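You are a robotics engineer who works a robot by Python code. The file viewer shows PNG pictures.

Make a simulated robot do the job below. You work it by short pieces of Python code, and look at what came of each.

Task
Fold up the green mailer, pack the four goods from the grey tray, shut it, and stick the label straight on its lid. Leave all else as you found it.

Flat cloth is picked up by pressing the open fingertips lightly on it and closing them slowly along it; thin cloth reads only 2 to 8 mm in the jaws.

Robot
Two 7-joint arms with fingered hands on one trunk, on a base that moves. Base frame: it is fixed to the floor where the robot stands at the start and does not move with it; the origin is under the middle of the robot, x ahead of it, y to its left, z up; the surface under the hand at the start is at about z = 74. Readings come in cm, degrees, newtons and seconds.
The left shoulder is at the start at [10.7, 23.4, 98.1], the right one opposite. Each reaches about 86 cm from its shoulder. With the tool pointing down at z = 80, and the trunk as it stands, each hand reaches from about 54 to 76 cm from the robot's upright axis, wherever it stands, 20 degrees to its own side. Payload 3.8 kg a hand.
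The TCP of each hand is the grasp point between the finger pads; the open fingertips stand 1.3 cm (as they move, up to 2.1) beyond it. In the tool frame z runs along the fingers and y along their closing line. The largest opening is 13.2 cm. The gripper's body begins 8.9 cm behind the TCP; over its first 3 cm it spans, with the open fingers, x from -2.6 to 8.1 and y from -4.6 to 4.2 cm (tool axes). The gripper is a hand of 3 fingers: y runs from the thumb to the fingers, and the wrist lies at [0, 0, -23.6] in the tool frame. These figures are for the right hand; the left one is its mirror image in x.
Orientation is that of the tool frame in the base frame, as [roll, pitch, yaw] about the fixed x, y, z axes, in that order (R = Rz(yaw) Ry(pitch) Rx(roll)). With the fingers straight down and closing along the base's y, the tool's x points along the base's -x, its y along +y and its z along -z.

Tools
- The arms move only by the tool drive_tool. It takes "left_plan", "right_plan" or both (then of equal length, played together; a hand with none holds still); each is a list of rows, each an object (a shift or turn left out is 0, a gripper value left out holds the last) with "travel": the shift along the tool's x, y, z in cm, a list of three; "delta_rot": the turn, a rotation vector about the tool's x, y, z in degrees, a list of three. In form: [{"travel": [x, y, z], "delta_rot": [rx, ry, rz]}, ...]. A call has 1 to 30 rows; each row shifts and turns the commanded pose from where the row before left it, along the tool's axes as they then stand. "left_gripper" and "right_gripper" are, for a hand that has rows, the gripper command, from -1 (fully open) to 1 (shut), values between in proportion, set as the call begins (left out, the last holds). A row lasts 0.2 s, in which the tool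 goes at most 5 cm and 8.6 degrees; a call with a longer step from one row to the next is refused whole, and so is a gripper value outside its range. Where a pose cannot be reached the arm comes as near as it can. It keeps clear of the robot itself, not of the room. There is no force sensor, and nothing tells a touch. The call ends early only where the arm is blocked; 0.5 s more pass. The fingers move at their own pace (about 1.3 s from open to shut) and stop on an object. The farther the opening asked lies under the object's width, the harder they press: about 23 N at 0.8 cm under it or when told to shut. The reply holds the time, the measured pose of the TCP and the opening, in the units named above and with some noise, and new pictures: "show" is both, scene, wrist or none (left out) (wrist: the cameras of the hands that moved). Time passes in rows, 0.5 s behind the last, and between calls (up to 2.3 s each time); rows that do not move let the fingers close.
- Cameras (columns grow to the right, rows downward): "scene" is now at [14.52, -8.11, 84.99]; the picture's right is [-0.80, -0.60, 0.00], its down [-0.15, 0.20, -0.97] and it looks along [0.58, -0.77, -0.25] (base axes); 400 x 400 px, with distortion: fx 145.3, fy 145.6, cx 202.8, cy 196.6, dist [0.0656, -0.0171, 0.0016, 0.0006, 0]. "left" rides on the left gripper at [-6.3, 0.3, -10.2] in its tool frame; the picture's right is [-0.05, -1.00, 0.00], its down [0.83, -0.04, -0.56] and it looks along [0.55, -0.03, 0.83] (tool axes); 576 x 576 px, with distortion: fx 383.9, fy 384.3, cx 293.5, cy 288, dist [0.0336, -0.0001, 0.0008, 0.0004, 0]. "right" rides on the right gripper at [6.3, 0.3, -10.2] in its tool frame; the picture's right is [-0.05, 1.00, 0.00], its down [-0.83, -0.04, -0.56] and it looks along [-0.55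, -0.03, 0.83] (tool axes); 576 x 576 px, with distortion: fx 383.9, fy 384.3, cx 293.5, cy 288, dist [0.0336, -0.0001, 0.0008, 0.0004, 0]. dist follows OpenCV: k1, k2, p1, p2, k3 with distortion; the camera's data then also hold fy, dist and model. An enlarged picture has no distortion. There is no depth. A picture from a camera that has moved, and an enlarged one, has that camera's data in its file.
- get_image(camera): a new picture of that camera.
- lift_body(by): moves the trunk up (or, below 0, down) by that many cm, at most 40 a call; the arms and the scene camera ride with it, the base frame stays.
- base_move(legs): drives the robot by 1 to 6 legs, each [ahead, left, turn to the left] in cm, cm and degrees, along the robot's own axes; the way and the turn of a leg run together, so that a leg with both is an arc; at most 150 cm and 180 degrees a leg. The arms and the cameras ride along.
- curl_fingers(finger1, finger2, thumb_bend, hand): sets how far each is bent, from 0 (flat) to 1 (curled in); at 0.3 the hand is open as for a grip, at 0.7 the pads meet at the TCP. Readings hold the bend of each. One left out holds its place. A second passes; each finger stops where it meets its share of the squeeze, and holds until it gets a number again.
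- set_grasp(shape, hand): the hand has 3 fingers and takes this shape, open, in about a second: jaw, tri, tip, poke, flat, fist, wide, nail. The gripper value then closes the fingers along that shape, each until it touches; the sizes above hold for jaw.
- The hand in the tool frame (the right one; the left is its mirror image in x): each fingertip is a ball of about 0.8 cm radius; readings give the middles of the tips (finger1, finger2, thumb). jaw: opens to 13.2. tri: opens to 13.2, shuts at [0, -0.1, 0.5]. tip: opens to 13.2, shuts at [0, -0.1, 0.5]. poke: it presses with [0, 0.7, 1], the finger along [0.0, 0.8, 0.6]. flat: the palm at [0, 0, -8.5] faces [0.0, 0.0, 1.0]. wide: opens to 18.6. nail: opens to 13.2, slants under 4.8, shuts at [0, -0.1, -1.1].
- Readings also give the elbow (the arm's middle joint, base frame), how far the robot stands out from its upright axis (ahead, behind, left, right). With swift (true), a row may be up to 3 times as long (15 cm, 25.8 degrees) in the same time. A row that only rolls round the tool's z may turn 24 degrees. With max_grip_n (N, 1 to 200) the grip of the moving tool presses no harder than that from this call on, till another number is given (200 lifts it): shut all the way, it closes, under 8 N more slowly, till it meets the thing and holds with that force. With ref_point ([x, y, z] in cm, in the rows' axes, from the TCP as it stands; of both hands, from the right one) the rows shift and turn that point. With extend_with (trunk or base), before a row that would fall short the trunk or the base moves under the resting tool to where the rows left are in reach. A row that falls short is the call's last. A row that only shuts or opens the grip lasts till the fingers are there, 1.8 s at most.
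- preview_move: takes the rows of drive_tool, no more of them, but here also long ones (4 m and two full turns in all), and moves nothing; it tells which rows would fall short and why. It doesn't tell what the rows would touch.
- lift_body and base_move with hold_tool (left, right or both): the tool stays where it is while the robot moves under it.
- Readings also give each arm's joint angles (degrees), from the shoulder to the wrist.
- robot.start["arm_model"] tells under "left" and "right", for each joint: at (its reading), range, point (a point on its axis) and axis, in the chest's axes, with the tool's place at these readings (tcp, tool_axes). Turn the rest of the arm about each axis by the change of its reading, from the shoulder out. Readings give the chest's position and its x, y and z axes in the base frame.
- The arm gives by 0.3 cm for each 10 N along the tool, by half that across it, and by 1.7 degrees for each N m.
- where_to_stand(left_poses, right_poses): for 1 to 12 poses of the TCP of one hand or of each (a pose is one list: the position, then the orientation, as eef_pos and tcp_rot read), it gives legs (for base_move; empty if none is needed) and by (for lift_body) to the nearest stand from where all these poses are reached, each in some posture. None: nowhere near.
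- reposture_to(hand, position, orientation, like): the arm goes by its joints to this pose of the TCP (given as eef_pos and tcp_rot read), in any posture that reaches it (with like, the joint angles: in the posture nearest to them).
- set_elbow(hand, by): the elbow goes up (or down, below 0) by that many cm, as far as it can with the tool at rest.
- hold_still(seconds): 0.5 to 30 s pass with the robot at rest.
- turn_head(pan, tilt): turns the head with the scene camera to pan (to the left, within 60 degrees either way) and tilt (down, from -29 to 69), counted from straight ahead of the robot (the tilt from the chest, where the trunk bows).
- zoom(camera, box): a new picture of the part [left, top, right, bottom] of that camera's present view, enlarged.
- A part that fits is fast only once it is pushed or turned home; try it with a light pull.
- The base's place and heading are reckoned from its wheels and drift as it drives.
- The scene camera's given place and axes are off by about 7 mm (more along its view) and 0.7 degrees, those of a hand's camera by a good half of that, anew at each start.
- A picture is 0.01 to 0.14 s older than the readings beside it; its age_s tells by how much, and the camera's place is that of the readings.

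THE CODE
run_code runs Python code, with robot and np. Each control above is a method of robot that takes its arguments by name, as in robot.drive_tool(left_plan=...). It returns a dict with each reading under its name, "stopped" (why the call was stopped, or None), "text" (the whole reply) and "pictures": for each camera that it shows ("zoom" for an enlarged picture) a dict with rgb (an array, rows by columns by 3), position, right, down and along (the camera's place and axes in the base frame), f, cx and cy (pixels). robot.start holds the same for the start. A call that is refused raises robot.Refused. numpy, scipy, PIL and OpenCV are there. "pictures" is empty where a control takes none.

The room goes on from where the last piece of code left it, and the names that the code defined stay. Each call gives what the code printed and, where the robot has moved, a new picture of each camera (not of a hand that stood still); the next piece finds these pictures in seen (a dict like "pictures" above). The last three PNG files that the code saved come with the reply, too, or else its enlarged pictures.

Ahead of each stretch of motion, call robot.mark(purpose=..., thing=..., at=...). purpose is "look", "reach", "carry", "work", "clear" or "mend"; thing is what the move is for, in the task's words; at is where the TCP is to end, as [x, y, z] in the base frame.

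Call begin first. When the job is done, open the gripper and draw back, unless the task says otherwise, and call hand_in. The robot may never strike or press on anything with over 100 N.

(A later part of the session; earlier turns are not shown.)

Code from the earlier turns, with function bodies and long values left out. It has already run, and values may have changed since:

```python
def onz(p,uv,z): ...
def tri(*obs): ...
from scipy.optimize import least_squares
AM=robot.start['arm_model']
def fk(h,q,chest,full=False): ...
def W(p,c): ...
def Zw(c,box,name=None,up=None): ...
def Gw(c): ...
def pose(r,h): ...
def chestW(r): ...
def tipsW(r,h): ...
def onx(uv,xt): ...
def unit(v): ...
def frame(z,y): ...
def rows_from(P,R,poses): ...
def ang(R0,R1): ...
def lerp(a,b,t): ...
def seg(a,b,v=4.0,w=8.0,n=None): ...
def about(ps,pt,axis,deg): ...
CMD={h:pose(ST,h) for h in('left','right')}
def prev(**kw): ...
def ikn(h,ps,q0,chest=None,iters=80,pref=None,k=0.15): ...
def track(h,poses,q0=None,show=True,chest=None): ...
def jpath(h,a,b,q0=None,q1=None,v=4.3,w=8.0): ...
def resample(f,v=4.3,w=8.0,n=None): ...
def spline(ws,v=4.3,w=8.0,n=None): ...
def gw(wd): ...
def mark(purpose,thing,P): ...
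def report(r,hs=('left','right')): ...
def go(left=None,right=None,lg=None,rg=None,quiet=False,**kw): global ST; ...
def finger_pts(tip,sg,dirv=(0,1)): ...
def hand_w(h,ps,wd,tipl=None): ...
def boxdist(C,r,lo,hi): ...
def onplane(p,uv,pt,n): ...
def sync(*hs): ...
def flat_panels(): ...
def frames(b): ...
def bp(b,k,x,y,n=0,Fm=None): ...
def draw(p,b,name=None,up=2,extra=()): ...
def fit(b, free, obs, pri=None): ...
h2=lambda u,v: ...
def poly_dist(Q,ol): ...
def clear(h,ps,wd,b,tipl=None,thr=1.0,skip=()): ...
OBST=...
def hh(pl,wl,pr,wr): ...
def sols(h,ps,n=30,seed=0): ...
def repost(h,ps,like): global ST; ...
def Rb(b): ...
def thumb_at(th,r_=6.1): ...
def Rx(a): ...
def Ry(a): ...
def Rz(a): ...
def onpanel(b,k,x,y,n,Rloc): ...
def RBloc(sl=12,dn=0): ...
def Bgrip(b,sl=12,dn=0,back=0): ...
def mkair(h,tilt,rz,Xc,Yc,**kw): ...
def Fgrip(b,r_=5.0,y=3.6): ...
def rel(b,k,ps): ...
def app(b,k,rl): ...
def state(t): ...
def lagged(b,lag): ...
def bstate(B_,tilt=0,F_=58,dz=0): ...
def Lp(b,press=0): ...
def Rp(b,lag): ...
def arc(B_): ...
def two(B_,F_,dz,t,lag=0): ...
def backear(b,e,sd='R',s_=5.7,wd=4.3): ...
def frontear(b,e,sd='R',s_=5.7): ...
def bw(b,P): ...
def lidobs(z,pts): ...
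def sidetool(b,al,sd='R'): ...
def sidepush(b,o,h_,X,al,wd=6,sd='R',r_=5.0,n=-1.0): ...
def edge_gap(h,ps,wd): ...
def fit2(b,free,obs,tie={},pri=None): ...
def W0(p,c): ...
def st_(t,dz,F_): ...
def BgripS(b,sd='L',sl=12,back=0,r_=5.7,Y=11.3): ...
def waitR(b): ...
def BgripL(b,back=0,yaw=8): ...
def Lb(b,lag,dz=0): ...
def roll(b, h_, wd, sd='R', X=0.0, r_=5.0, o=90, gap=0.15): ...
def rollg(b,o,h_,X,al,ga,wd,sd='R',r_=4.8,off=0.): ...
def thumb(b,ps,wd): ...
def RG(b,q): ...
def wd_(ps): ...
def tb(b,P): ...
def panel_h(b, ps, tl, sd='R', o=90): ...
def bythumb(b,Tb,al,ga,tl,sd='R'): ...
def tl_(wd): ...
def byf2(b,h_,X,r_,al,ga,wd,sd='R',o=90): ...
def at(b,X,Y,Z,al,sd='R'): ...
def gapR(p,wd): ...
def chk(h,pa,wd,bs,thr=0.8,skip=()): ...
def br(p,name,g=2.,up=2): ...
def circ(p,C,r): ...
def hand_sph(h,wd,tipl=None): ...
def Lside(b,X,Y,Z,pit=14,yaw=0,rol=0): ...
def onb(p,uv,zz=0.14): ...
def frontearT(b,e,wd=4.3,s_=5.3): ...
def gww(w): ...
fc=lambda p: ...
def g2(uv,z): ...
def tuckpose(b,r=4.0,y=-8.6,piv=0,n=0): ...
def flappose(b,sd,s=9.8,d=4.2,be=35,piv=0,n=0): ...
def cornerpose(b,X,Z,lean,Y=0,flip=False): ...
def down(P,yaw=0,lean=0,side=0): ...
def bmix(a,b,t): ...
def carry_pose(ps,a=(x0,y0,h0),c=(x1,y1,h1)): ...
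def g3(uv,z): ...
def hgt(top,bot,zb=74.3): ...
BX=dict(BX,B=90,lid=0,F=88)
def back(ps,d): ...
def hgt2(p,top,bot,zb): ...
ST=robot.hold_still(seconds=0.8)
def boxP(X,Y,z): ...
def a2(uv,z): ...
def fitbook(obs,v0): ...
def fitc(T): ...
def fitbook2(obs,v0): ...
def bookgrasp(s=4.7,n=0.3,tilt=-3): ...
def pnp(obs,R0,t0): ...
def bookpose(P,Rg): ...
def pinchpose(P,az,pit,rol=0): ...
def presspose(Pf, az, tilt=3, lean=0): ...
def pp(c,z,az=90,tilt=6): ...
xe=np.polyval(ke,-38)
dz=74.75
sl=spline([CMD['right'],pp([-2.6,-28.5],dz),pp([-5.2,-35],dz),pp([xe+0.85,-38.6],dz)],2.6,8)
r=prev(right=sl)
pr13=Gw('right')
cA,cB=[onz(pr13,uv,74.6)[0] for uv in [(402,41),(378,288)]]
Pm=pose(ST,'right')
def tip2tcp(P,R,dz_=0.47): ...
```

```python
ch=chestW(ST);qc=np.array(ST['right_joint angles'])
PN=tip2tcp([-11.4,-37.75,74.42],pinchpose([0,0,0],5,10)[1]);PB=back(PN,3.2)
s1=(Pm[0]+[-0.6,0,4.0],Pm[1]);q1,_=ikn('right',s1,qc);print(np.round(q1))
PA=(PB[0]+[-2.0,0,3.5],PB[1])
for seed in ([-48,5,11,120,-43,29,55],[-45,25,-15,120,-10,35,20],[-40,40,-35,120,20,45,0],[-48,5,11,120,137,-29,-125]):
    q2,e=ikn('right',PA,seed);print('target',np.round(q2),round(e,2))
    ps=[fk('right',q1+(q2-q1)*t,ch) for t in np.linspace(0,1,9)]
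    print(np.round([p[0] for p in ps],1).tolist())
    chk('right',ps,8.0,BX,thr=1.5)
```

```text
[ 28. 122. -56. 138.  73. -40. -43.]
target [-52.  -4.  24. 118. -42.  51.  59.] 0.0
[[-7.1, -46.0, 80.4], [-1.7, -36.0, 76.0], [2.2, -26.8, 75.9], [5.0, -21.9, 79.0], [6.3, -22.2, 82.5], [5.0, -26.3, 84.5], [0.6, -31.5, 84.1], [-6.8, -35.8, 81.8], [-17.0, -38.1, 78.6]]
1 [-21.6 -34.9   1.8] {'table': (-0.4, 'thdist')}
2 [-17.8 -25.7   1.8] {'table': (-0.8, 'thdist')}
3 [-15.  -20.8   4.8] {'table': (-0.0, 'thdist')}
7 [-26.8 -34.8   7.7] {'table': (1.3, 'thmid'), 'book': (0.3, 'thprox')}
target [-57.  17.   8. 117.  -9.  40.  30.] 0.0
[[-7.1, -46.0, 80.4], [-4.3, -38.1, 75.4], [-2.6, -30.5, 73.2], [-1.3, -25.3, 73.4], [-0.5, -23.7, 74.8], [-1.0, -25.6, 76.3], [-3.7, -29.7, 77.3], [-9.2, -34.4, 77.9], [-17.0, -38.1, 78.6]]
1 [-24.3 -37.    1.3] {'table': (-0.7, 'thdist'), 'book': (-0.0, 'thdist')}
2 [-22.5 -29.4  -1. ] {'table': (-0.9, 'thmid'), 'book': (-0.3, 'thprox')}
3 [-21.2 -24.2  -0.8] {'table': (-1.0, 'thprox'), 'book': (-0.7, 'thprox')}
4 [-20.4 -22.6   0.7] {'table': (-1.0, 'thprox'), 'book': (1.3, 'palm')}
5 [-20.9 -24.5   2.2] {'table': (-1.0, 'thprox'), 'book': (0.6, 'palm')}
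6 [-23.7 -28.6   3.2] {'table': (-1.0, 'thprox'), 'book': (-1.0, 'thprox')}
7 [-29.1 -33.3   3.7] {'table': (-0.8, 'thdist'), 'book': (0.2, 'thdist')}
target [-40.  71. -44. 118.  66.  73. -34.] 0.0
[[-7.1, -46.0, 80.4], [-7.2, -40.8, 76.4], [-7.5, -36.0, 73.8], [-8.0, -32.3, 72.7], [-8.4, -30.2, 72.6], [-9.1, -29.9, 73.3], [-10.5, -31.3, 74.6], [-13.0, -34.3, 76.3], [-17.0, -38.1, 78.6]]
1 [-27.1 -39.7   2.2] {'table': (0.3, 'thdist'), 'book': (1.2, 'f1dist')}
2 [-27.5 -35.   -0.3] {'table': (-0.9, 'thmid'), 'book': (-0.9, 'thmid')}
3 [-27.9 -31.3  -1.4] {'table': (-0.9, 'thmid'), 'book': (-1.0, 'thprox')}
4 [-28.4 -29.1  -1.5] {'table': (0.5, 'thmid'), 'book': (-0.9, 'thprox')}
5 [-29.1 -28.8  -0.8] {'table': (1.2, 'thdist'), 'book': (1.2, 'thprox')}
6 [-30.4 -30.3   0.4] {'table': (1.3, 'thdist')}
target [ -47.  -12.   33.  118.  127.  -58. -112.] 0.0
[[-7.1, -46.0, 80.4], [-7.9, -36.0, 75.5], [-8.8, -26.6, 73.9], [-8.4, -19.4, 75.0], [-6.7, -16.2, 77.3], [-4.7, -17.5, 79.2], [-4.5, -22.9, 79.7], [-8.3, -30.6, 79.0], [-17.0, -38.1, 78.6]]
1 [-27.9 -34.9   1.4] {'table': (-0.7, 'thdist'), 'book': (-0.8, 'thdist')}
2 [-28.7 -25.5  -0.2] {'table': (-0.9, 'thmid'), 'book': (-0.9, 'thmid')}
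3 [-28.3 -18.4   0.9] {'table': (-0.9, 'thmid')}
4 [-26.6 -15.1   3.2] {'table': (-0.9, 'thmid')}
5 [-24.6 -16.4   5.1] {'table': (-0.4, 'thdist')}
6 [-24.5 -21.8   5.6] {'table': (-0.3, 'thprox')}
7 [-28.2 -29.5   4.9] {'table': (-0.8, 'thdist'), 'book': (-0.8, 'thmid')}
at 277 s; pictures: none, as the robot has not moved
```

```python
from scipy.interpolate import PchipInterpolator
def jpath(h,qa,qb,Pts,ts=None,N=40):
    Pts=np.array(Pts,float);ts=np.linspace(0,1,len(Pts)) if ts is None else ts
    cs=PchipInterpolator(ts,Pts);ch=chestW(ST);out=[];qs=[];lo,hi=np.array(AM[h]['range']).T
    for t in np.linspace(0,1,N+1):
        ql=qa+(qb-qa)*t
        f=lambda x:np.r_[fk(h,np.r_[x,ql[4:]],ch)[0]-cs(t),0.01*(x-ql[:4])]
        x=least_squares(f,np.clip(ql[:4],lo[:4]+3,hi[:4]-3),bounds=(lo[:4]+2,hi[:4]-2)).x
        q=np.r_[x,ql[4:]];qs.append(q);out.append(fk(h,q,ch))
    return out,np.array(qs)
s1=(Pm[0]+[-0.6,0,2.5],Pm[1]);q1,_=ikn('right',s1,qc)
PA=(PB[0]+[-1.2,0,1.5],PB[1])
q2,e=ikn('right',PA,[-40,50,-30,120,40,55,-10]);print(np.round(q2),e)
ps,qs=jpath('right',q1,q2,[s1[0],[-7.0,-44,81.5],[-9.5,-41.5,82.5],[-14,-39.5,81],PA[0]])
path=resample(ps,3.5,8)
print(len(path));print(np.round(qs[::4]).astype(int))
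ws=list(np.clip(13.2-0.7*np.arange(len(path)),4.5,20))
chk('right',path,ws,BX,thr=1.5)
full=[(Pm[0]+[-0.6,0,0],Pm[1]),(Pm[0]+[-0.6,0,0.8],Pm[1]),s1]+path
print(np.round(track('right',full,show=False)).astype(int))
```

```text
[-32.  71. -51. 115.  68.  75. -35.] 0.00011024585231738927
32
[[ 28 119 -57 137  70 -41 -40]
 [ 23 125 -56 139  70 -29 -40]
 [ 19 130 -56 140  70 -18 -39]
 [ 14 133 -57 140  69  -6 -39]
 [ 10 136 -59 140  69   6 -38]
 [  4 136 -61 140  69  17 -38]
 [ -2 134 -63 138  69  29 -37]
 [-11 129 -64 136  69  41 -36]
 [-20 120 -61 131  69  52 -36]
 [-39  94 -45 124  69  64 -35]
 [-32  71 -51 115  68  75 -35]]
[[  33  114  -64  135   64  -42  -38]
 [  32  115  -62  136   66  -42  -39]
 [  31  119  -60  137   70  -41  -41]
 [  31  126  -64  140   70  -27  -42]
 [  31  130  -69  140   76  -15  -48]
 [  39  132  -82  141  105   -8  -79]
 [  66  134 -109  140  122  -13 -100]
 [  79  138 -124  139  128  -12 -107]
 [  91  143 -135  138  131  -13 -111]
 [  98  147 -143  137  136  -14 -116]
 [ 102  147 -147  136  149  -13 -128]
 [ 106  147 -147  136  160  -13 -139]
 [ 110  147 -147  137  164  -13 -146]
 [ 115  147 -147  138  164  -13 -152]
 [ 119  147 -147  139  164  -15 -159]
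 [ 123  147 -147  139  164  -19 -170]
 [ 122  147 -147  138  164  -21 -171]
 [ 118  147 -147  138  164  -18 -161]
 [ 113  147 -147  137  164  -17 -154]
 [ 109  147 -147  136  164  -16 -149]
 [ 104  147 -147  135  164  -16 -145]
 [ 100  147 -147  135  155  -17 -135]
 [  97  147 -144  136  143  -18 -124]
 [  92  144 -137  136  135  -19 -116]
 [  83  139 -128  138  132  -18 -113]
 [  93  144 -140  135  138  -23 -120]
 [  99  147 -147  132  147  -26 -129]
 [ 101  147 -147  129  162  -28 -144]
 [ 106  147 -147  128  164  -30 -150]
 [ 111  147 -147  127  164  -32 -154]
 [ 115  147 -147  128  164  -32 -160]
 [ 119  147 -147  128  164  -34 -167]
 [ 122  147 -147  128  164  -35 -172]
 [ 126  147 -147  128  164  -37 -172]
 [ 129  147 -147  129  164  -39 -172]]
at 277 s; pictures: none, as the robot has not moved
```

```python
def track2(h,poses,q0,pref,k=0.1):
    q=np.array(q0,float);out=[]
    for ps in poses:
        q,e=ikn(h,ps,q,iters=20,pref=np.r_[pref,q[4:]],k=k);out.append(np.r_[q,e])
    return np.array(out)
for az in(25,35):
    PN=tip2tcp([-11.25,-37.75,74.42],pinchpose([0,0,0],az,10)[1]);PB=back(PN,3.0)
    w1=pinchpose([-8.5,-44,82.0],88,55);w2=pinchpose([-12.5,-43,81],68,22);w3=(back(PB,1.5)[0]+[0,0,2.0],pinchpose([0,0,0],az+8,12)[1])
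    path=spline([s1,w1,w2,w3,PB],3.5,8)
    full=[(Pm[0]+[-0.7,0,0],Pm[1]),(Pm[0]+[-0.7,0,0.8],Pm[1]),s1]+path
    ws=[13.2]*3+list(np.clip(13.2-0.7*np.arange(len(path)),4.5,20))
    print('az',az,len(full));chk('right',full[3:],ws[3:],BX,thr=1.3)
    print(np.round(track('right',full,show=False)[1::2]).astype(int))
    print(np.round(track2('right',full,qc,[0,50,-20,110])[1::2]).astype(int))
r=prev(right=full)
```

```text
az 25 19
[[  32  115  -62  136   66  -42  -39]
 [  30  123  -61  134   87  -32  -58]
 [  48  124  -81  127  127  -33 -101]
 [  79  123 -113  116  146  -46 -123]
 [  96  123 -138  109  163  -53 -141]
 [ 118  132 -147  102  164  -63 -145]
 [ 129  147 -147  100  159  -70 -136]
 [ 124  147 -147  107  164  -60 -146]
 [ 126  147 -147  113  164  -52 -158]]
[[   2  118  -34  135   67  -38  -36    0]
 [  10  127  -44  133   91  -25  -58    0]
 [  27  126  -64  126  138  -29 -109    0]
 [  30  122  -72  117  164  -42 -137    0]
 [  58  119 -106  109  164  -52 -151    7]
 [  38  111 -100   96  164  -71 -166   18]
 [  -6  105  -64   87  164  -85 -170   25]
 [ -48   49   16  103  157  -62 -131    0]
 [ -43   21   26  105  138  -65 -117    0]]
az 35 18
[[  32  115  -62  136   66  -42  -39]
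 [  30  123  -61  134   87  -32  -58]
 [  47  124  -80  127  127  -33 -100]
 [  78  123 -113  117  145  -46 -123]
 [  94  123 -136  109  163  -52 -140]
 [ 116  129 -147  102  164  -62 -146]
 [ 130  147 -147   99  158  -71 -135]
 [ 127  147 -147  104  164  -63 -146]
 [ 131  147 -147  111  164  -53 -158]]
[[   2  118  -34  135   67  -38  -36    0]
 [  10  127  -44  133   91  -25  -58    0]
 [  27  126  -64  126  137  -28 -108    0]
 [  29  123  -71  117  164  -41 -137    0]
 [  57  119 -105  109  164  -52 -150    6]
 [  40  112 -101   97  164  -70 -166   17]
 [  -4  105  -66   86  164  -85 -170   24]
 [ -44   46   18  100  152  -68 -127    0]
 [ -38   22   24   99  138  -68 -119    0]]
right hand would fall short: row 11, 12, 13, 14, 15, 16, 17, 18 (row 11: joint 3, 5 at its end (1 is at the shoulder); short by 0.4 cm and 3.0 degrees; another posture of the arm reaches the last pose; with extend_with the robot looks for a place from which the rows are in reach)
right fingertips at the last pose, as now bent (base frame): [[18.7, -77.1, 82.1], [19.6, -79.3, 82.1], [16.6, -79.2, 67.6]]
at 277 s; pictures: scene
```

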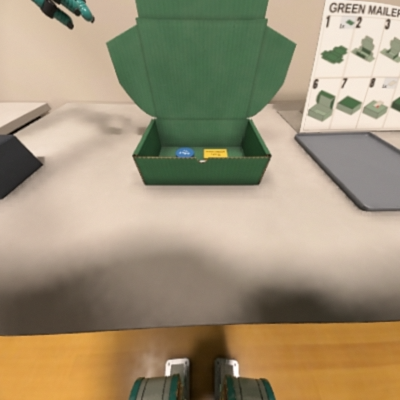

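```python
cands={}
for az,yo,zo in((0,0,0),(0,-4,-1),(-10,-3,0),(10,-4,0)):
    PN=tip2tcp([-11.4,-37.75,74.42],pinchpose([0,0,0],az,10)[1]);PB=back(PN,3.0)
    path=spline([s1,(np.array([-9,-44+yo,82.0+zo]),lerp(Pm,PN,0.3)[1]),(np.array([-14,-42+yo,80.5+zo]),lerp(Pm,PN,0.65)[1]),(PB[0]+[-1.8,-0.5+yo*0.3,2.3],lerp(Pm,PN,0.93)[1]),PB],3.5,8)
    full=[(Pm[0]+[-0.7,0,0],Pm[1]),(Pm[0]+[-0.7,0,0.8],Pm[1]),s1]+path
    cands[(az,yo,zo)]=full
    print('---',az,yo,zo,len(full))
    sv_=CMD['right'];CMD['right']=Pm;r=prev(right=full);CMD['right']=sv_
    print(np.round(track2('right',full,qc,[0,50,-20,110])[1::3]).astype(int))
print([k for k in r])
```

```text
--- 0 0 0 18
every row is in reach
right fingertips at the last pose, as now bent (base frame): [[18.5, -76.2, 81.5], [18.0, -78.5, 81.6], [15.4, -77.1, 67.0]]
[[   2  118  -34  135   67  -38  -36    0]
 [  15  131  -56  140   61  -13  -24    0]
 [  64  135 -114  141   32   -1   -3    0]
 [  13  122  -93  138   86   50  -52    0]
 [ -34  101  -54  131   83   70  -49    0]
 [ -36   74  -49  120   72   73  -42    0]]
--- 0 -4 -1 18
every row is in reach
right fingertips at the last pose, as now bent (base frame): [[18.5, -76.2, 81.5], [18.0, -78.6, 81.6], [15.4, -77.1, 67.0]]
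[[  2 118 -34 135  67 -38 -36   0]
 [ 11 132 -55 135  69  -8 -33   0]
 [  0 133 -67 132  83  27 -42   0]
 [-22 122 -61 129  86  58 -43   0]
 [-34 102 -53 124  81  71 -41   0]
 [-36  75 -49 119  73  74 -39   0]]
--- -10 -3 0 19
every row is in reach
right fingertips at the last pose, as now bent (base frame): [[18.8, -76.0, 81.5], [17.9, -78.2, 81.6], [15.6, -76.4, 67.0]]
[[   2  118  -34  135   67  -38  -36    0]
 [  14  132  -57  138   62  -12  -25    0]
 [  61  135 -111  138   43    1  -13    0]
 [  -7  124  -74  136   92   54  -50    0]
 [ -34  106  -55  131   90   73  -49    0]
 [ -36   78  -50  126   81   76  -49    0]]
--- 10 -4 0 17
every row is in reach
right fingertips at the last pose, as now bent (base frame): [[18.2, -76.4, 81.5], [18.1, -78.8, 81.6], [15.2, -77.9, 67.1]]
[[   2  118  -34  135   67  -38  -36    0]
 [  11  133  -57  135   93   -7  -57    0]
 [  77  138 -123  130  150  -15 -124    0]
 [ 103  147 -147  123  164  -27 -146    6]
 [ 117  147 -147  122  164  -36 -162   23]
 [ 132  147 -147  127  164  -39 -172   40]]
['stopped', 'text', 'every row is in reach', 'right fingertips at the last pose, as now bent (base frame)', 'pictures']
at 277 s; pictures: scene
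```

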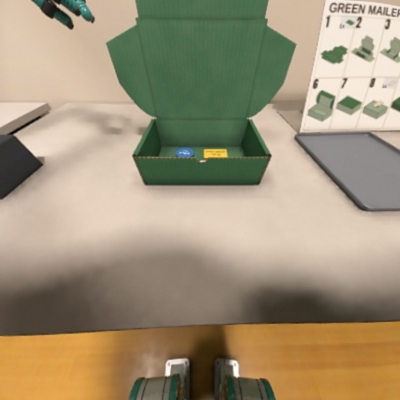

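```python
C0=CMD['right']
go(right=[(C0[0]+[-0.65,0,0],C0[1]),(C0[0]+[-0.7,0,0.9],C0[1]),(C0[0]+[-0.7,-0.5,3.0],C0[1])])
sync('right')
```

```text
right tcp [ -7.6  -46.71  78.98] err [ 0.29  0.2  -0.04] aerr [-0.3 -0.3 -0.1] w 13.18 q [ 35 119 -64 138  68 -43 -40]
t 278.2 stopped None chest [-28.37  -1.28 113.8 ]
at 278 s; pictures: scene, right
```

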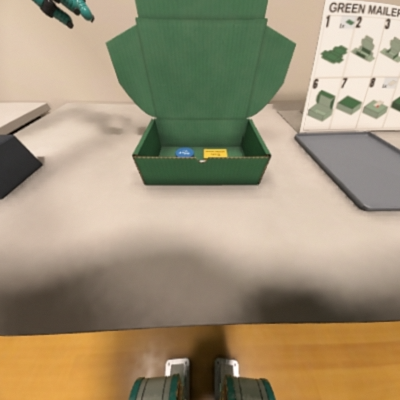

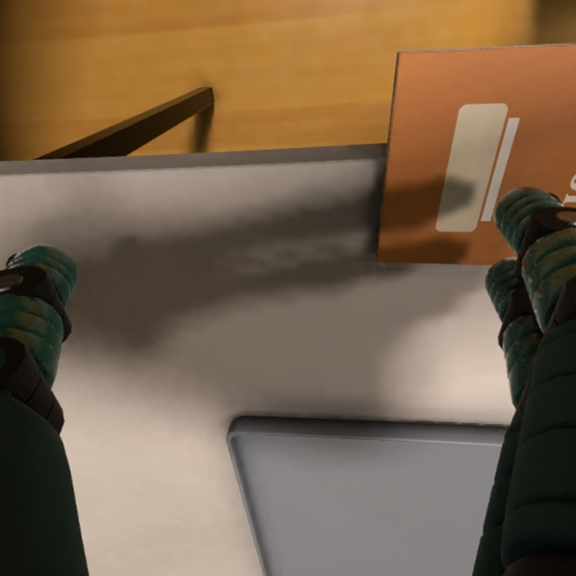

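```python
pr14=Gw('right')
cA,cB=[onz(pr14,uv,74.6)[0] for uv in [(398,52),(377,261)]];cC=onz(pr14,(574,44),74.6)[0];print(cA,cB,np.linalg.norm(cA-cB),cC)
print('top edge',[onz(pr14,uv,74.0)[0] for uv in [(380,157),(200,166),(5,175)]])
u=(cB-cA)/np.linalg.norm(cB-cA);v=np.array([-u[1],u[0],0]);cen=cA+3.7*u+5.25*v;print('centre',cen)
Pm=pose(ST,'right')
PN=tip2tcp([cen[0]-3.7+1.35,cen[1],74.42],pinchpose([0,0,0],0,10)[1]);PB=back(PN,3.0)
path=spline([Pm,(np.array([-9.5,-48,81.5]),lerp(Pm,PN,0.3)[1]),(np.array([-14.5,-46,81.0]),lerp(Pm,PN,0.62)[1]),(PB[0]+[-2.6,-2.0,3.0],lerp(Pm,PN,0.9)[1]),PB],3.5,8)
OBST[:]=[o for o in OBST if o[0]!='book']+[('book',[cen[0]-3.7,cen[1]-5.3,74],[cen[0]+3.7,cen[1]+5.3,74.6])]
for w in(13.2,8,4.5): print('w',w);chk('right',path,w,BX,thr=1.3)
r=prev(right=path);print(np.round(track2('right',path,ST['right_joint angles'],[0,50,-20,110])[::2]).astype(int))
```

```text
[-12.97 -43.69  74.6 ] [ -5.55 -43.75  74.6 ] 7.4164302214016145 [-12.87 -38.72  74.6 ]
top edge [array([ -9.66, -43.9 ,  74.  ]), array([ -9.45, -50.87,  74.  ]), array([ -9.14, -59.28,  74.  ])]
centre [ -9.22 -38.47  74.6 ]
w 13.2
w 8
w 4.5
every row is in reach
right fingertips at the last pose, as now bent (base frame): [[18.6, -76.9, 82.0], [18.0, -79.2, 82.2], [15.6, -77.3, 67.7]]
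[[ 15 128 -52 137  68 -25 -34   0]
 [ 22 133 -71 136  58  -3 -24   0]
 [ 15 133 -78 135  81  21 -43   0]
 [-13 129 -68 132  86  50 -44   0]
 [-28 119 -62 130  85  67 -44   0]
 [-35 104 -56 127  81  74 -43   0]
 [-36  85 -52 122  75  76 -41   0]
 [-33  65 -46 115  71  72 -36   0]]
at 278 s; pictures: scene
```

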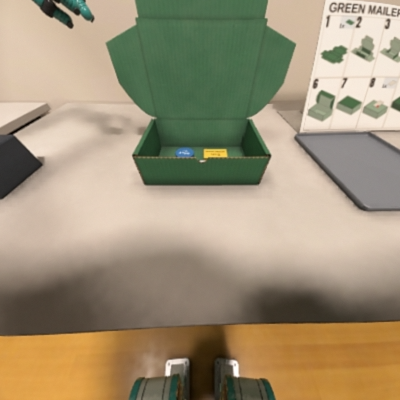

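```python
mark('mend','booklet',PN[0]);go(right=path,rg=gw(4.0));print(tipsW(ST,'right'))
```

```text
right tcp [-15.23 -38.98  75.09] err [-0.23 -0.51  0.07] aerr [0.1 0.  0.3] w 3.95 q [  4  75 -96 115  85  99 -41]
t 281.8 stopped None chest [-28.36  -1.29 113.81]
[[-14.29 -37.77  77.75]
 [-14.31 -40.17  77.72]
 [-15.32 -38.99  72.18]]
at 282 s; pictures: scene, right
```

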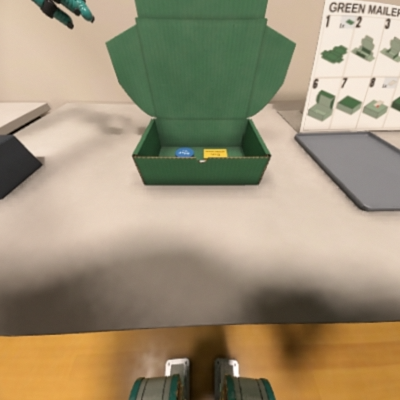

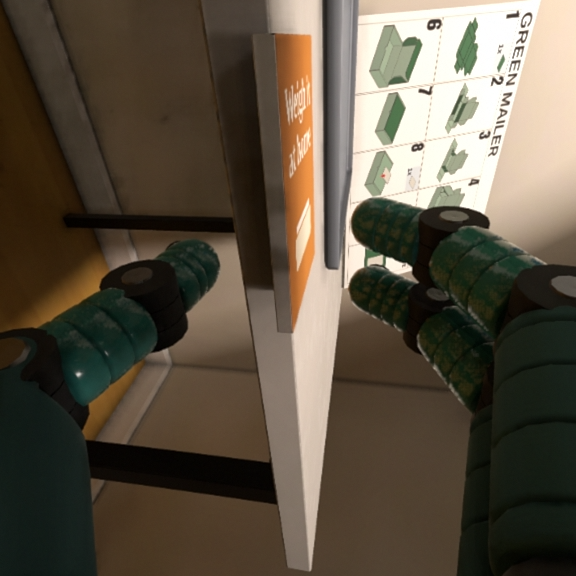

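```python
pr15=Gw('right');print(tri((pr15,(293,332)),(pr14,(398,52))))
print([onplane(pr15,uv,np.array([-12.9,0,0]),np.array([1,0,0])) for uv in [(275,34),(254,33),(293,332),(278,331)]])
sync('right')
PN=tip2tcp([-11.55,-38.5,74.45],pinchpose([0,0,0],0,10)[1])
go(right=seg(CMD['right'],PN,n=3),quiet=True);T=tipsW(ST,'right');print(T)
if abs(T[:,0].mean()+11.45)<0.5 and abs((T[0,2]+T[1,2])/4+T[2,2]/2-74.4)<0.4:
    go(right=[PN],rg=1,max_grip_n=200);print(tipsW(ST,'right'))
```

```text
(array([-12.95, -43.67,  74.61]), array([0.03, 0.03]))
[array([[-12.9 , -33.16,  74.65]]), array([[-12.9 , -33.11,  74.06]]), array([[-12.9 , -43.68,  74.61]]), array([[-12.9 , -43.68,  73.96]])]
[[-11.14 -37.17  77.33]
 [-11.18 -39.57  77.3 ]
 [-12.22 -38.38  71.77]]
right tcp [-12.13 -38.38  74.7 ] err [-0.11  0.12  0.17] aerr [ 0.1  0.3 -0.2] w 0.32 q [  6  75 -93 117  88  96 -42]
t 285.0 stopped None chest [-28.36  -1.29 113.81]
[[-11.49 -37.21  75.64]
 [-11.6  -39.53  75.63]
 [-11.87 -38.47  73.9 ]]
at 285 s; pictures: scene, right
```

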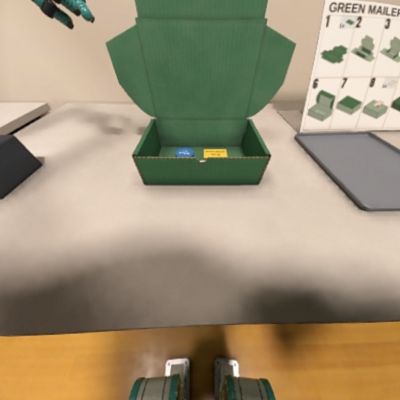

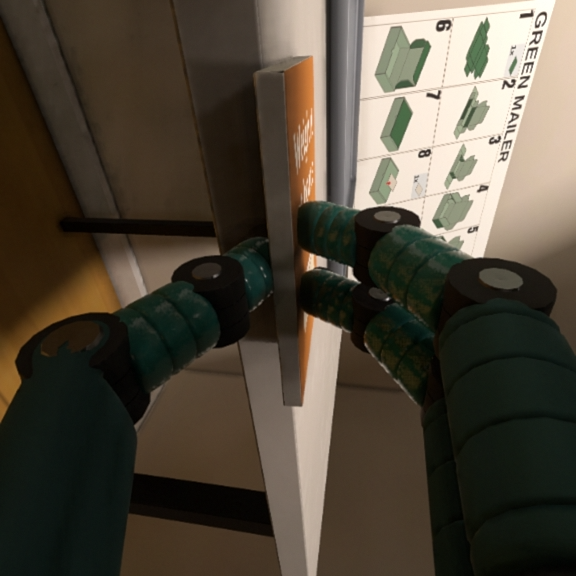

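```python
OBST[:]=[o for o in OBST if o[0]!='book']
sync('right');Pm=CMD['right'];qc=np.array(ST['right_joint angles'])
def bkpts(ps,up_=5):
    R=ps[1]@Rx(-up_);c=ps[0]+ps[1][:,2]*0.45
    return np.array([c+R@np.array([x,-0.3,z]) for x in(-5.3,5.3) for z in(-1.25,6.15)])
PL=at(BX,-0.3,-0.9,6.25,48,'R');print(tb(BX,bkpts(PL)),tb(BX,bkpts(PL,0)))
print(clear('right',PL,0.6,BX,thr=2),clear('right',PL,2.5,BX,thr=2))
PH=at(BX,-0.6,-4.5,13.2,48,'R')
s1=(Pm[0]+[0.5,0,3.0],Pm[1]);q1,_=ikn('right',s1,qc)
q2,e=ikn('right',PH,[62,42,-35,90,90,-75,-25]);print(np.round(q2),e)
ps,qs=jpath('right',q1,q2,[s1[0],[-4,-38,83],[5,-33,87],[14,-21,89],PH[0]])
path=[(Pm[0]+[0.1,0,1.0],Pm[1]),s1]+resample(ps,4.0,8)+seg(PH,PL,2.5,8)
print(len(path));print(np.round(qs[::5]).astype(int))
chk('right',path[2:],0.6,BX,thr=1.5)
for p in path: K=tb(BX,bkpts(p));print(np.round(K.min(0),1),np.round(K.max(0),1),np.round(p[1][:,2],2))
print(np.round(track('right',path,show=False)[::2]).astype(int))
r=prev(right=path)
```

```text
[[ 5.   -1.72  6.55]
 [ 5.    3.69  1.5 ]
 [-5.6  -1.72  6.55]
 [-5.6   3.69  1.5 ]] [[ 5.   -1.66  6.64]
 [ 5.    3.29  1.14]
 [-5.6  -1.66  6.64]
 [-5.6   3.29  1.14]]
{} {}
[ 61.  45. -34.  99.  88. -74. -41.] 0.0018253677850802892
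38
[[-17  77 -64 123  83  82 -43]
 [-15 104 -61 131  83  63 -42]
 [-42  56 -14 134  84  43 -42]
 [-39  47  -3 136  85  24 -42]
 [-30  47   4 135  85   4 -42]
 [-15  60   6 132  86 -15 -41]
 [ 38  87 -32 128  87 -35 -41]
 [ 49  65 -32 117  87 -54 -41]
 [ 61  45 -34  99  88 -74 -41]]
[-32.8 -42.6   0.6] [-25.4 -32.    1.3] [ 0.98 -0.   -0.18]
[-32.4 -42.6   2.6] [-25.  -32.    3.3] [ 0.98 -0.   -0.18]
[-31.9 -42.6   2.9] [-23.4 -31.4   4.5] [ 0.97  0.1  -0.24]
[-31.5 -42.6   3. ] [-22.  -30.8   5.5] [ 0.93  0.19 -0.3 ]
[-31.3 -42.5   3. ] [-20.9 -30.4   6.4] [ 0.89  0.28 -0.36]
[-31.  -42.2   2.9] [-19.9 -30.2   7.3] [ 0.84  0.34 -0.42]
[-30.4 -41.9   2.9] [-18.7 -30.1   8.3] [ 0.78  0.39 -0.49]
[-29.5 -41.5   3.1] [-17.3 -30.2   9.4] [ 0.72  0.43 -0.55]
[-28.6 -41.5   3.6] [-16.5 -30.2   9.9] [ 0.73  0.42 -0.54]
[-28.1 -41.8   4.3] [-16.5 -30.1   9.7] [ 0.79  0.38 -0.48]
[-27.5 -42.    5.1] [-16.5 -30.1   9.5] [ 0.85  0.32 -0.41]
[-26.9 -42.2   5.8] [-16.6 -30.2   9.2] [ 0.9   0.26 -0.35]
[-26.2 -42.3   6.6] [-16.8 -30.5   8.9] [ 0.94  0.19 -0.29]
[-25.6 -42.3   7.4] [-17.1 -30.9   8.5] [ 0.97  0.11 -0.23]
[-24.9 -42.2   7.4] [-17.4 -31.5   8.9] [ 0.98  0.02 -0.18]
[-23.5 -42.    8.2] [-15.8 -31.3  10. ] [ 0.99 -0.01 -0.14]
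[-20.4 -40.3   9.8] [-12.4 -29.3  11.7] [ 0.99  0.09 -0.13]
[-18.4 -38.4  11. ] [ -9.  -26.6  12.7] [ 0.97  0.21 -0.13]
[-16.9 -36.7  11.8] [ -6.5 -24.3  13.1] [ 0.93  0.33 -0.16]
[-15.7 -35.   12.4] [ -4.5 -22.2  13.3] [ 0.88  0.43 -0.19]
[-14.8 -33.2  12.3] [ -3.  -20.4  13.9] [ 0.83  0.51 -0.23]
[-14.2 -31.6  11.9] [ -1.9 -19.   14.5] [ 0.77  0.57 -0.29]
[-14.2 -30.9  11.1] [ -1.6 -18.8  15.1] [ 0.72  0.6  -0.36]
[-14.3 -30.3  10.3] [ -1.5 -18.9  15.5] [ 0.66  0.61 -0.43]
[-14.4 -29.7   9.5] [ -1.5 -19.1  16. ] [ 0.61  0.61 -0.5 ]
[-14.4 -28.9   8.8] [ -1.4 -19.5  16.3] [ 0.56  0.6  -0.58]
[-14.3 -28.1   8.2] [ -1.5 -20.   16.7] [ 0.5   0.57 -0.65]
[-14.2 -27.3   7.6] [ -1.5 -20.7  16.9] [ 0.45  0.54 -0.71]
[-12.5 -24.5   8.1] [  0.1 -17.9  17.1] [ 0.42  0.57 -0.71]
[-10.7 -21.    8.6] [  1.7 -14.2  17. ] [ 0.38  0.62 -0.69]
[ -9.2 -17.3   8.8] [  3.1 -10.4  16.5] [ 0.31  0.66 -0.69]
[ -7.9 -13.4   8.8] [ 4.  -6.8 15.8] [ 0.23  0.68 -0.7 ]
[-6.8 -9.4  8.7] [ 4.5 -3.3 14.8] [ 0.12  0.68 -0.72]
[-5.9 -5.3  8.5] [ 4.7  0.1 13.5] [-0.    0.67 -0.74]
[-5.8 -4.4  6.7] [ 4.8  1.  11.8] [-0.    0.67 -0.74]
[-5.7 -3.5  5. ] [ 4.9  1.9 10. ] [-0.    0.67 -0.74]
[-5.7 -2.6  3.2] [4.9 2.8 8.3] [-0.    0.67 -0.74]
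[-5.6 -1.7  1.5] [5.  3.7 6.5] [-0.    0.67 -0.74]
[[ -4  76 -81 119  86  90 -42]
 [ -9  86 -73 126  85  81 -43]
 [ -6  99 -73 130  84  70 -43]
 [ -3 111 -70 134  83  57 -42]
 [ -2 117 -65 136  85  51 -42]
 [ -5 108 -65 136  89  62 -43]
 [ -8  99 -64 135  92  71 -43]
 [-10  88 -61 135  95  78 -42]
 [ -7  89 -54 137  98  72 -40]
 [ -1  96 -48 136  99  56 -37]
 [  4  99 -41 135  97  39 -36]
 [  7 102 -36 133  95  23 -37]
 [  9 106 -30 133  95   9 -41]
 [ 22 106 -33 133  86  -8 -38]
 [ 30  93 -28 131  86 -30 -42]
 [ 45  75 -33 122  87 -45 -41]
 [ 60  59 -42 109  92 -58 -41]
 [ 67  49 -47  98  93 -63 -41]
 [ 66  45 -49  94  90 -61 -43]]
Traceback (most recent call last):
  File "code223", line 18, in <module>
    r=prev(right=path)
  File "code17", line 29, in prev
    r=robot.preview_move(**a);print(r['text']);return r
Refused: the rows must be a list of 1 to 30 entries
at 285 s; pictures: none, as the robot has not moved
```

```python
res=[]
for azm,pitm in((20,35),(30,30),(30,40),(40,30),(40,40),(25,48),(50,35),(15,25)):
    for Pmid in([2,-35,86],[8,-30,87],[-2,-38,85]):
        wm=pinchpose(Pmid,azm,pitm)
        path=[(Pm[0]+[0.2,0,1.0],Pm[1])]+spline([(Pm[0]+[0.2,0,1.0],Pm[1]),(Pm[0]+[2.0,0,4.5],lerp(Pm,wm,0.15)[1]),wm,(np.array([15,-18,88.8]),lerp(wm,PH,0.7)[1]),PH],4.0,8)
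        sc=[];fin=[]
        for qq in(np.array(track('right',path,show=False)),track2('right',path,qc,[30,55,-45,110],0.05)[:,:7]):
            sc.append(np.abs(np.diff(qq[:,[2,4,6]],axis=0)).max());fin.append(int(qq[-1,5]))
        res.append((max(sc),azm,pitm,Pmid,fin,len(path),path))
res.sort(key=lambda x:x[0])
for x in res[:8]: print(np.round(x[0]),x[1:6])
```

```text
11.0 (20, 35, [-2, -38, 85], [-65, -67], 16)
26.0 (25, 48, [-2, -38, 85], [31, 30], 18)
27.0 (30, 40, [-2, -38, 85], [31, 30], 17)
27.0 (40, 40, [-2, -38, 85], [31, 30], 18)
28.0 (30, 40, [2, -35, 86], [-66, -67], 16)
29.0 (25, 48, [2, -35, 86], [-33, -32], 16)
31.0 (40, 40, [2, -35, 86], [31, 30], 17)
31.0 (15, 25, [-2, -38, 85], [-60, -65], 16)
at 285 s; pictures: none, as the robot has not moved
```

```python
path=res[0][-1]
chk('right',path[2:],0.6,BX,thr=1.5)
for p in path[::2]+path[-1:]: K=tb(BX,bkpts(p,0));print(np.round(K.min(0),1),np.round(K.max(0),1))
print(np.round(track('right',path,show=False)[::2]).astype(int))
r=prev(right=path+seg(PH,PL,2.5,8))
if not any('short' in k for k in r):
    mark('carry','booklet',PL[0]);go(right=path)
```

```text
[-32.7 -42.6   0.1] [-25.4 -32.    1.4]
[-29.5 -42.6   4.6] [-21.2 -31.2   7.4]
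[-25.4 -42.3   6.6] [-16.2 -30.3  10.6]
[-21.1 -39.6   8. ] [-10.4 -27.6  12.6]
[-16.7 -33.3   9. ] [ -5.  -21.9  14.1]
[-12.9 -26.    9.6] [ -0.8 -15.8  14.9]
[ -9.5 -18.    9.6] [ 2.3 -9.7 15.1]
[-6.9 -9.6  8.8] [ 4.2 -3.4 14.3]
[-5.9 -5.3  8.1] [ 4.7 -0.3 13.6]
[[ -3  76 -81 119  86  90 -42]
 [ -3  97 -76 137  93  76 -43]
 [  2 118 -68 144 102  55 -34]
 [  8 125 -55 140  99  34 -22]
 [ 10 118 -34 136  94  10 -16]
 [ 23  91 -22 129  92 -29 -21]
 [ 46  73 -32 119  93 -50 -28]
 [ 61  58 -41 106  94 -62 -36]]
every row is in reach
right fingertips at the last pose, as now bent (base frame): [[58.8, -49.5, 80.5], [61.2, -50.1, 80.5], [59.6, -51.1, 79.4]]
right tcp [19.64 -5.36 87.12] err [ 0.34  0.17 -0.23] aerr [-0.2  0.2 -0.1] w 0.36 q [ 66  49 -43  98  94 -67 -41]
t 289.8 stopped None chest [-28.34  -1.34 113.82]
at 290 s; pictures: scene, right
```

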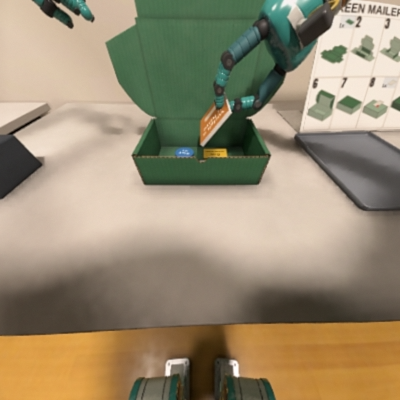

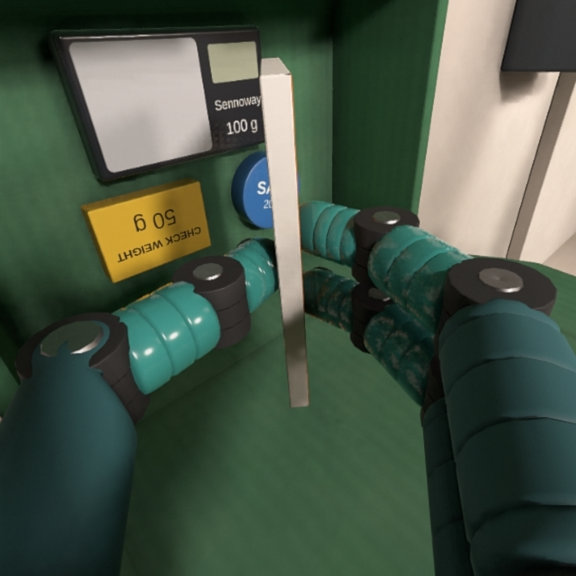

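```python
sync('right')
def plc(al,Yf=3.9,Zf=1.65):
    a=np.radians(al);return at(BX,-0.35,Yf-6.6*np.cos(a),Zf+0.3*np.cos(a)+6.6*np.sin(a),al,'R')
for al in(45,40,36,32): print(al,clear('right',plc(al),2.2,BX,thr=2.5),tb(BX,bkpts(plc(al),0))[1])
PL=plc(38)
path=spline([CMD['right'],(plc(42)[0]+[0,-0.6,3.0],plc(42)[1]),(PL[0]+[0,0,0.7],PL[1])],2.4,8)+[PL]
chk('right',path,0.6,BX,thr=1.2)
if min([v[0] for v in clear('right',PL,2.2,BX,thr=9).values()])>0.8: go(right=path)
```

```text
45 {} [4.95 3.69 1.65]
40 {'oR': (1.9, 'palm+'), 'sR': (1.6, 'thprox-'), 'iR': (1.6, 'thprox-')} [4.95 3.71 1.65]
36 {'eFR': (1.8, 'thprox+'), 'eBR': (2.0, 'thprox+'), 'oR': (0.8, 'palm+'), 'sR': (0.6, 'palm-'), 'iR': (0.7, 'palm-')} [4.95 3.72 1.65]
32 {'eFR': (0.9, 'palm-'), 'eBR': (1.2, 'thprox+'), 'oR': (-0.4, 'palm+'), 'sR': (-0.5, 'palm-'), 'iR': (-0.3, 'palm+')} [4.95 3.74 1.65]
4 [-0.3 -1.3  5.9] {'sR': (1.2, 'palm-')}
right tcp [19.47 -2.46 80.22] err [-0.07 -0.13  0.12] aerr [ 0.  -0.1  0.1] w 0.4 q [ 58  42 -43  90  96 -57 -56]
t 291.3 stopped None chest [-28.31  -1.29 113.83]
at 291 s; pictures: scene, right
```

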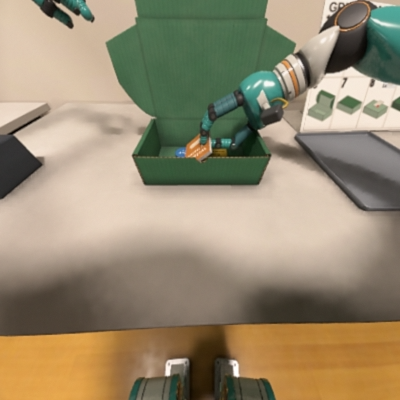

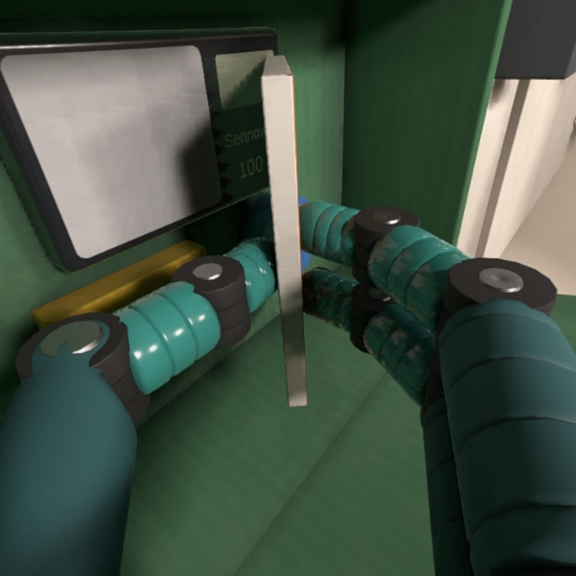

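```python
sync('right');P0=CMD['right'];L0=tb(BX,P0[0])[0]
path=[P0,at(BX,L0[0],L0[1]-0.7,L0[2]+0.4,44),at(BX,L0[0],L0[1]-1.6,L0[2]+1.1,51),at(BX,L0[0],L0[1]-2.5,L0[2]+2.3,56),at(BX,L0[0]-0.2,L0[1]-3.6,L0[2]+4.5,56),at(BX,L0[0]-0.4,L0[1]-5.2,L0[2]+7.5,52)]
chk('right',path,3.0,BX,thr=1.3)
if all(min([v[0] for v in clear('right',p,3.0,BX,thr=9).values()])>0.7 for p in path):
    mark('clear','booklet',path[-1][0]);go(right=path,rg=gw(3.0))
```

```text
0 [-0.4 -1.4  6.1] {'sR': (1.1, 'thprox-'), 'iR': (1.0, 'thprox-')}
1 [-0.4 -2.1  6.5] {'sR': (1.2, 'thprox-'), 'iR': (1.1, 'thprox-')}
2 [-0.4 -3.   7.2] {'sR': (1.0, 'thprox-'), 'iR': (0.9, 'thprox-')}
3 [-0.4 -3.9  8.4] {'sR': (1.2, 'thprox-'), 'iR': (1.2, 'thprox-')}
right tcp [18.66 -7.43 87.81] err [-0.41  0.23  0.09] aerr [ 0.  -0.4 -0.1] w 3.06 q [ 67  53 -44 102  93 -69 -38]
t 293.8 stopped None chest [-28.31  -1.29 113.82]
at 294 s; pictures: scene, right
```

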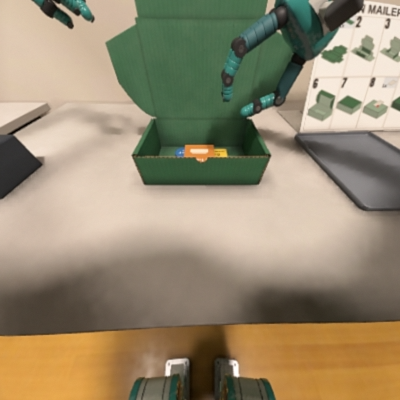

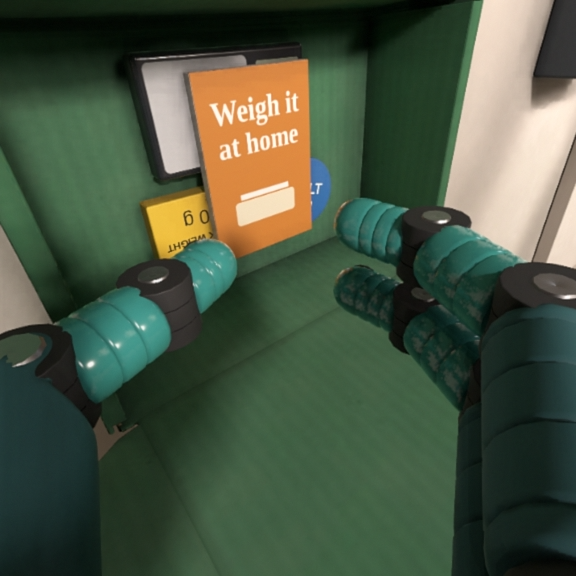

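```python
pz=Zw('scene',(100,0,300,200));draw(pz,BX,'d.png')
pl_=Gw('left');draw(pl_,BX,'dl.png',up=1.5)
sync('right');P0=CMD['right']
TP=tuckpose(BX);TB=back(TP,4.5)
path=spline([P0,(bp(BX,'base',0.0,-12,19.5),lerp(P0,TP,0.3)[1]),(bp(BX,'base',3.5,-16,26),lerp(P0,TP,0.68)[1]),(bp(BX,'base',7.3,-15,27.2),lerp(P0,TP,0.93)[1]),TB],4.0,8)
chk('right',path,3.0,BX,thr=1.5);print(len(path));r=prev(right=path)
```

```text
13
every row is in reach
right fingertips at the last pose, as now bent (base frame): [[67.6, -65.3, 101.9], [67.5, -65.3, 99.5], [63.0, -64.2, 100.8]]
at 294 s; pictures: scene, d.png, dl.png
```

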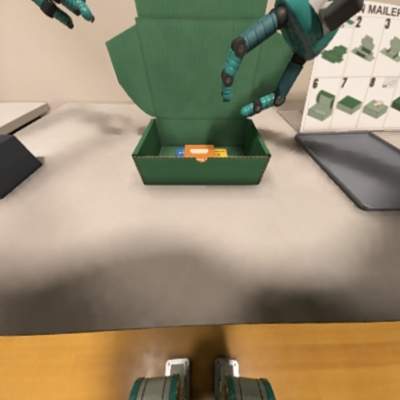

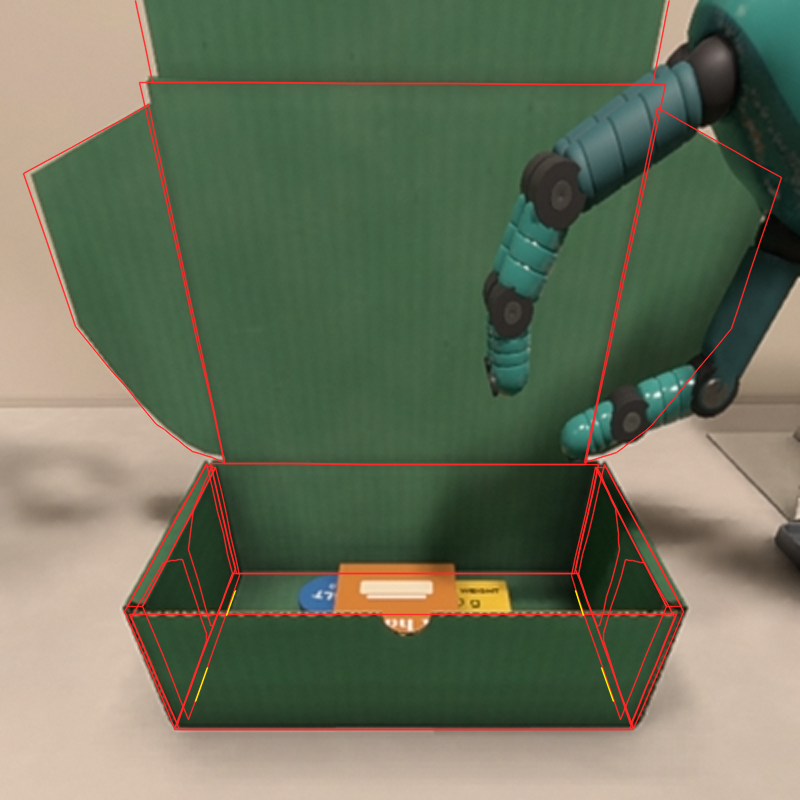

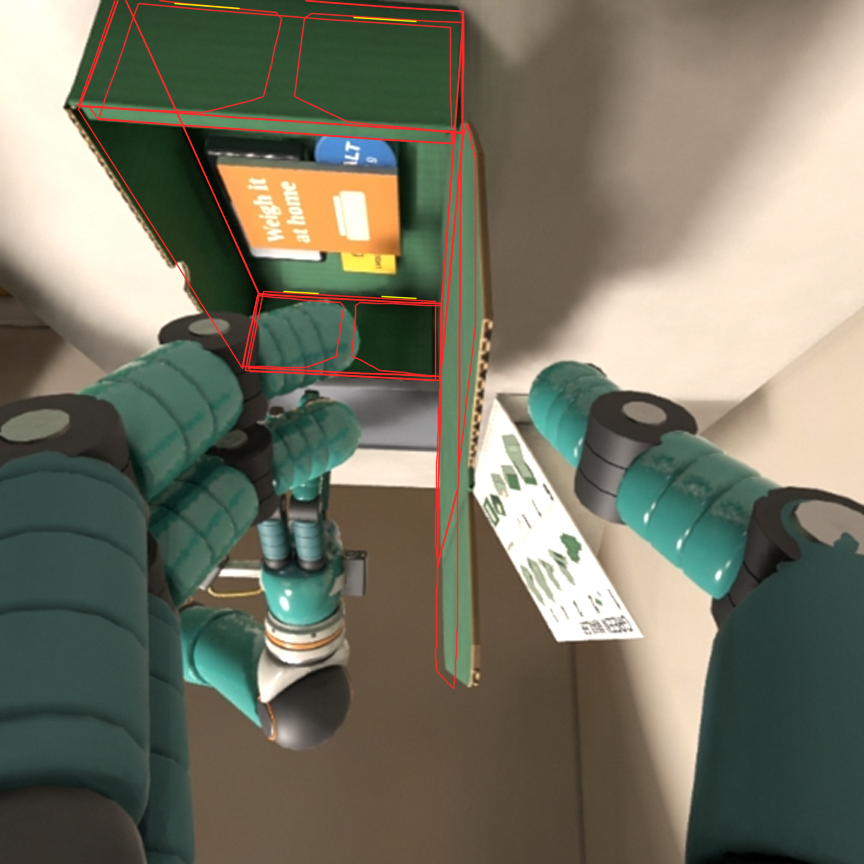

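```python
BX['B']=88
TP=tuckpose(BX);TB=back(TP,4.5)
path=spline([P0,(bp(BX,'base',0.0,-12,19.5),lerp(P0,TP,0.3)[1]),(bp(BX,'base',3.5,-16,26),lerp(P0,TP,0.68)[1]),(bp(BX,'base',7.6,-15,27.2),lerp(P0,TP,0.93)[1]),TB],4.0,8)
mark('reach','tuck flap of the mailer',TP[0]);go(right=path)
pR=Gw('right');draw(pR,BX,'dr.png',up=1.5)
```

```text
right tcp [ 29.05 -14.36 100.88] err [ 0.26 -0.25 -0.05] aerr [0.2 0.6 0.1] w 3.06 q [ 64  45 -24  60 142 -78   8]
t 296.8 stopped None chest [-28.3   -1.28 113.84]
at 297 s; pictures: scene, right, dr.png
```

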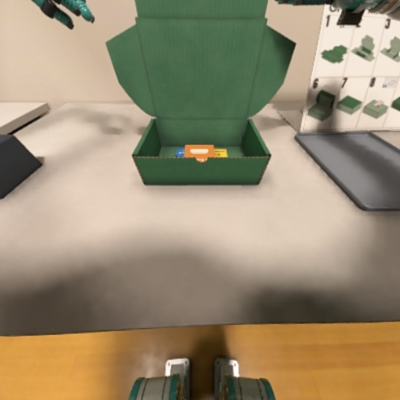

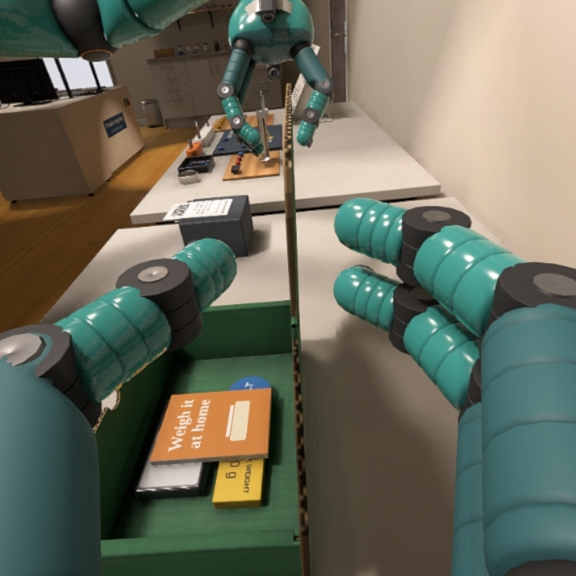

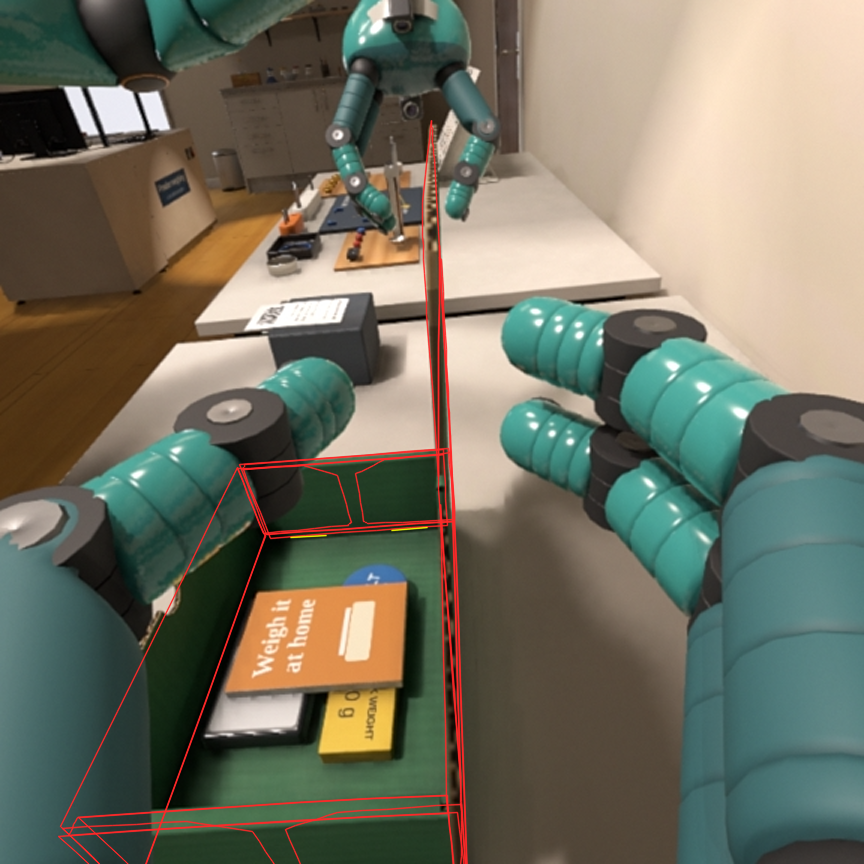

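```python
BX['B']=88.3;sync('right')
TP=tuckpose(BX,4.0,-8.8)
go(right=seg(CMD['right'],TP,n=3),quiet=True)
go(right=[TP],rg=1);print([onp for onp in (tipsW(ST,'right')-frames(BX)['tuck'][1])@frames(BX)['tuck'][0]])
bs=[dict(BX,tuck=t,lid=-2*min(1,t/60)) for t in np.linspace(0,116,11)[1:]]
fold=[tuckpose(b,4.0,-8.8) for b in bs]
chk('right',fold,0.3,bs,thr=1.5,skip=('tuck',))
```

```text
right tcp [ 28.85  -9.81 100.76] err [ 0.2   0.   -0.18] aerr [ 0.1 -0.3 -0.3] w 0.01 q [ 64  42 -25  65 139 -72   9]
t 299.5 stopped None chest [-28.31  -1.28 113.85]
[array([35.8 , -8.34, -1.03]), array([33.4 , -8.23, -0.95]), array([34.51, -8.37,  0.54])]
8 [ 5.2 -8.8 22. ] {'fR': (1.3, 'palm+')}
9 [ 5.5 -8.8 21.2] {'lid': (1.1, 'thmid+'), 'fR': (0.6, 'thprox+')}
at 299 s; pictures: scene, right
```

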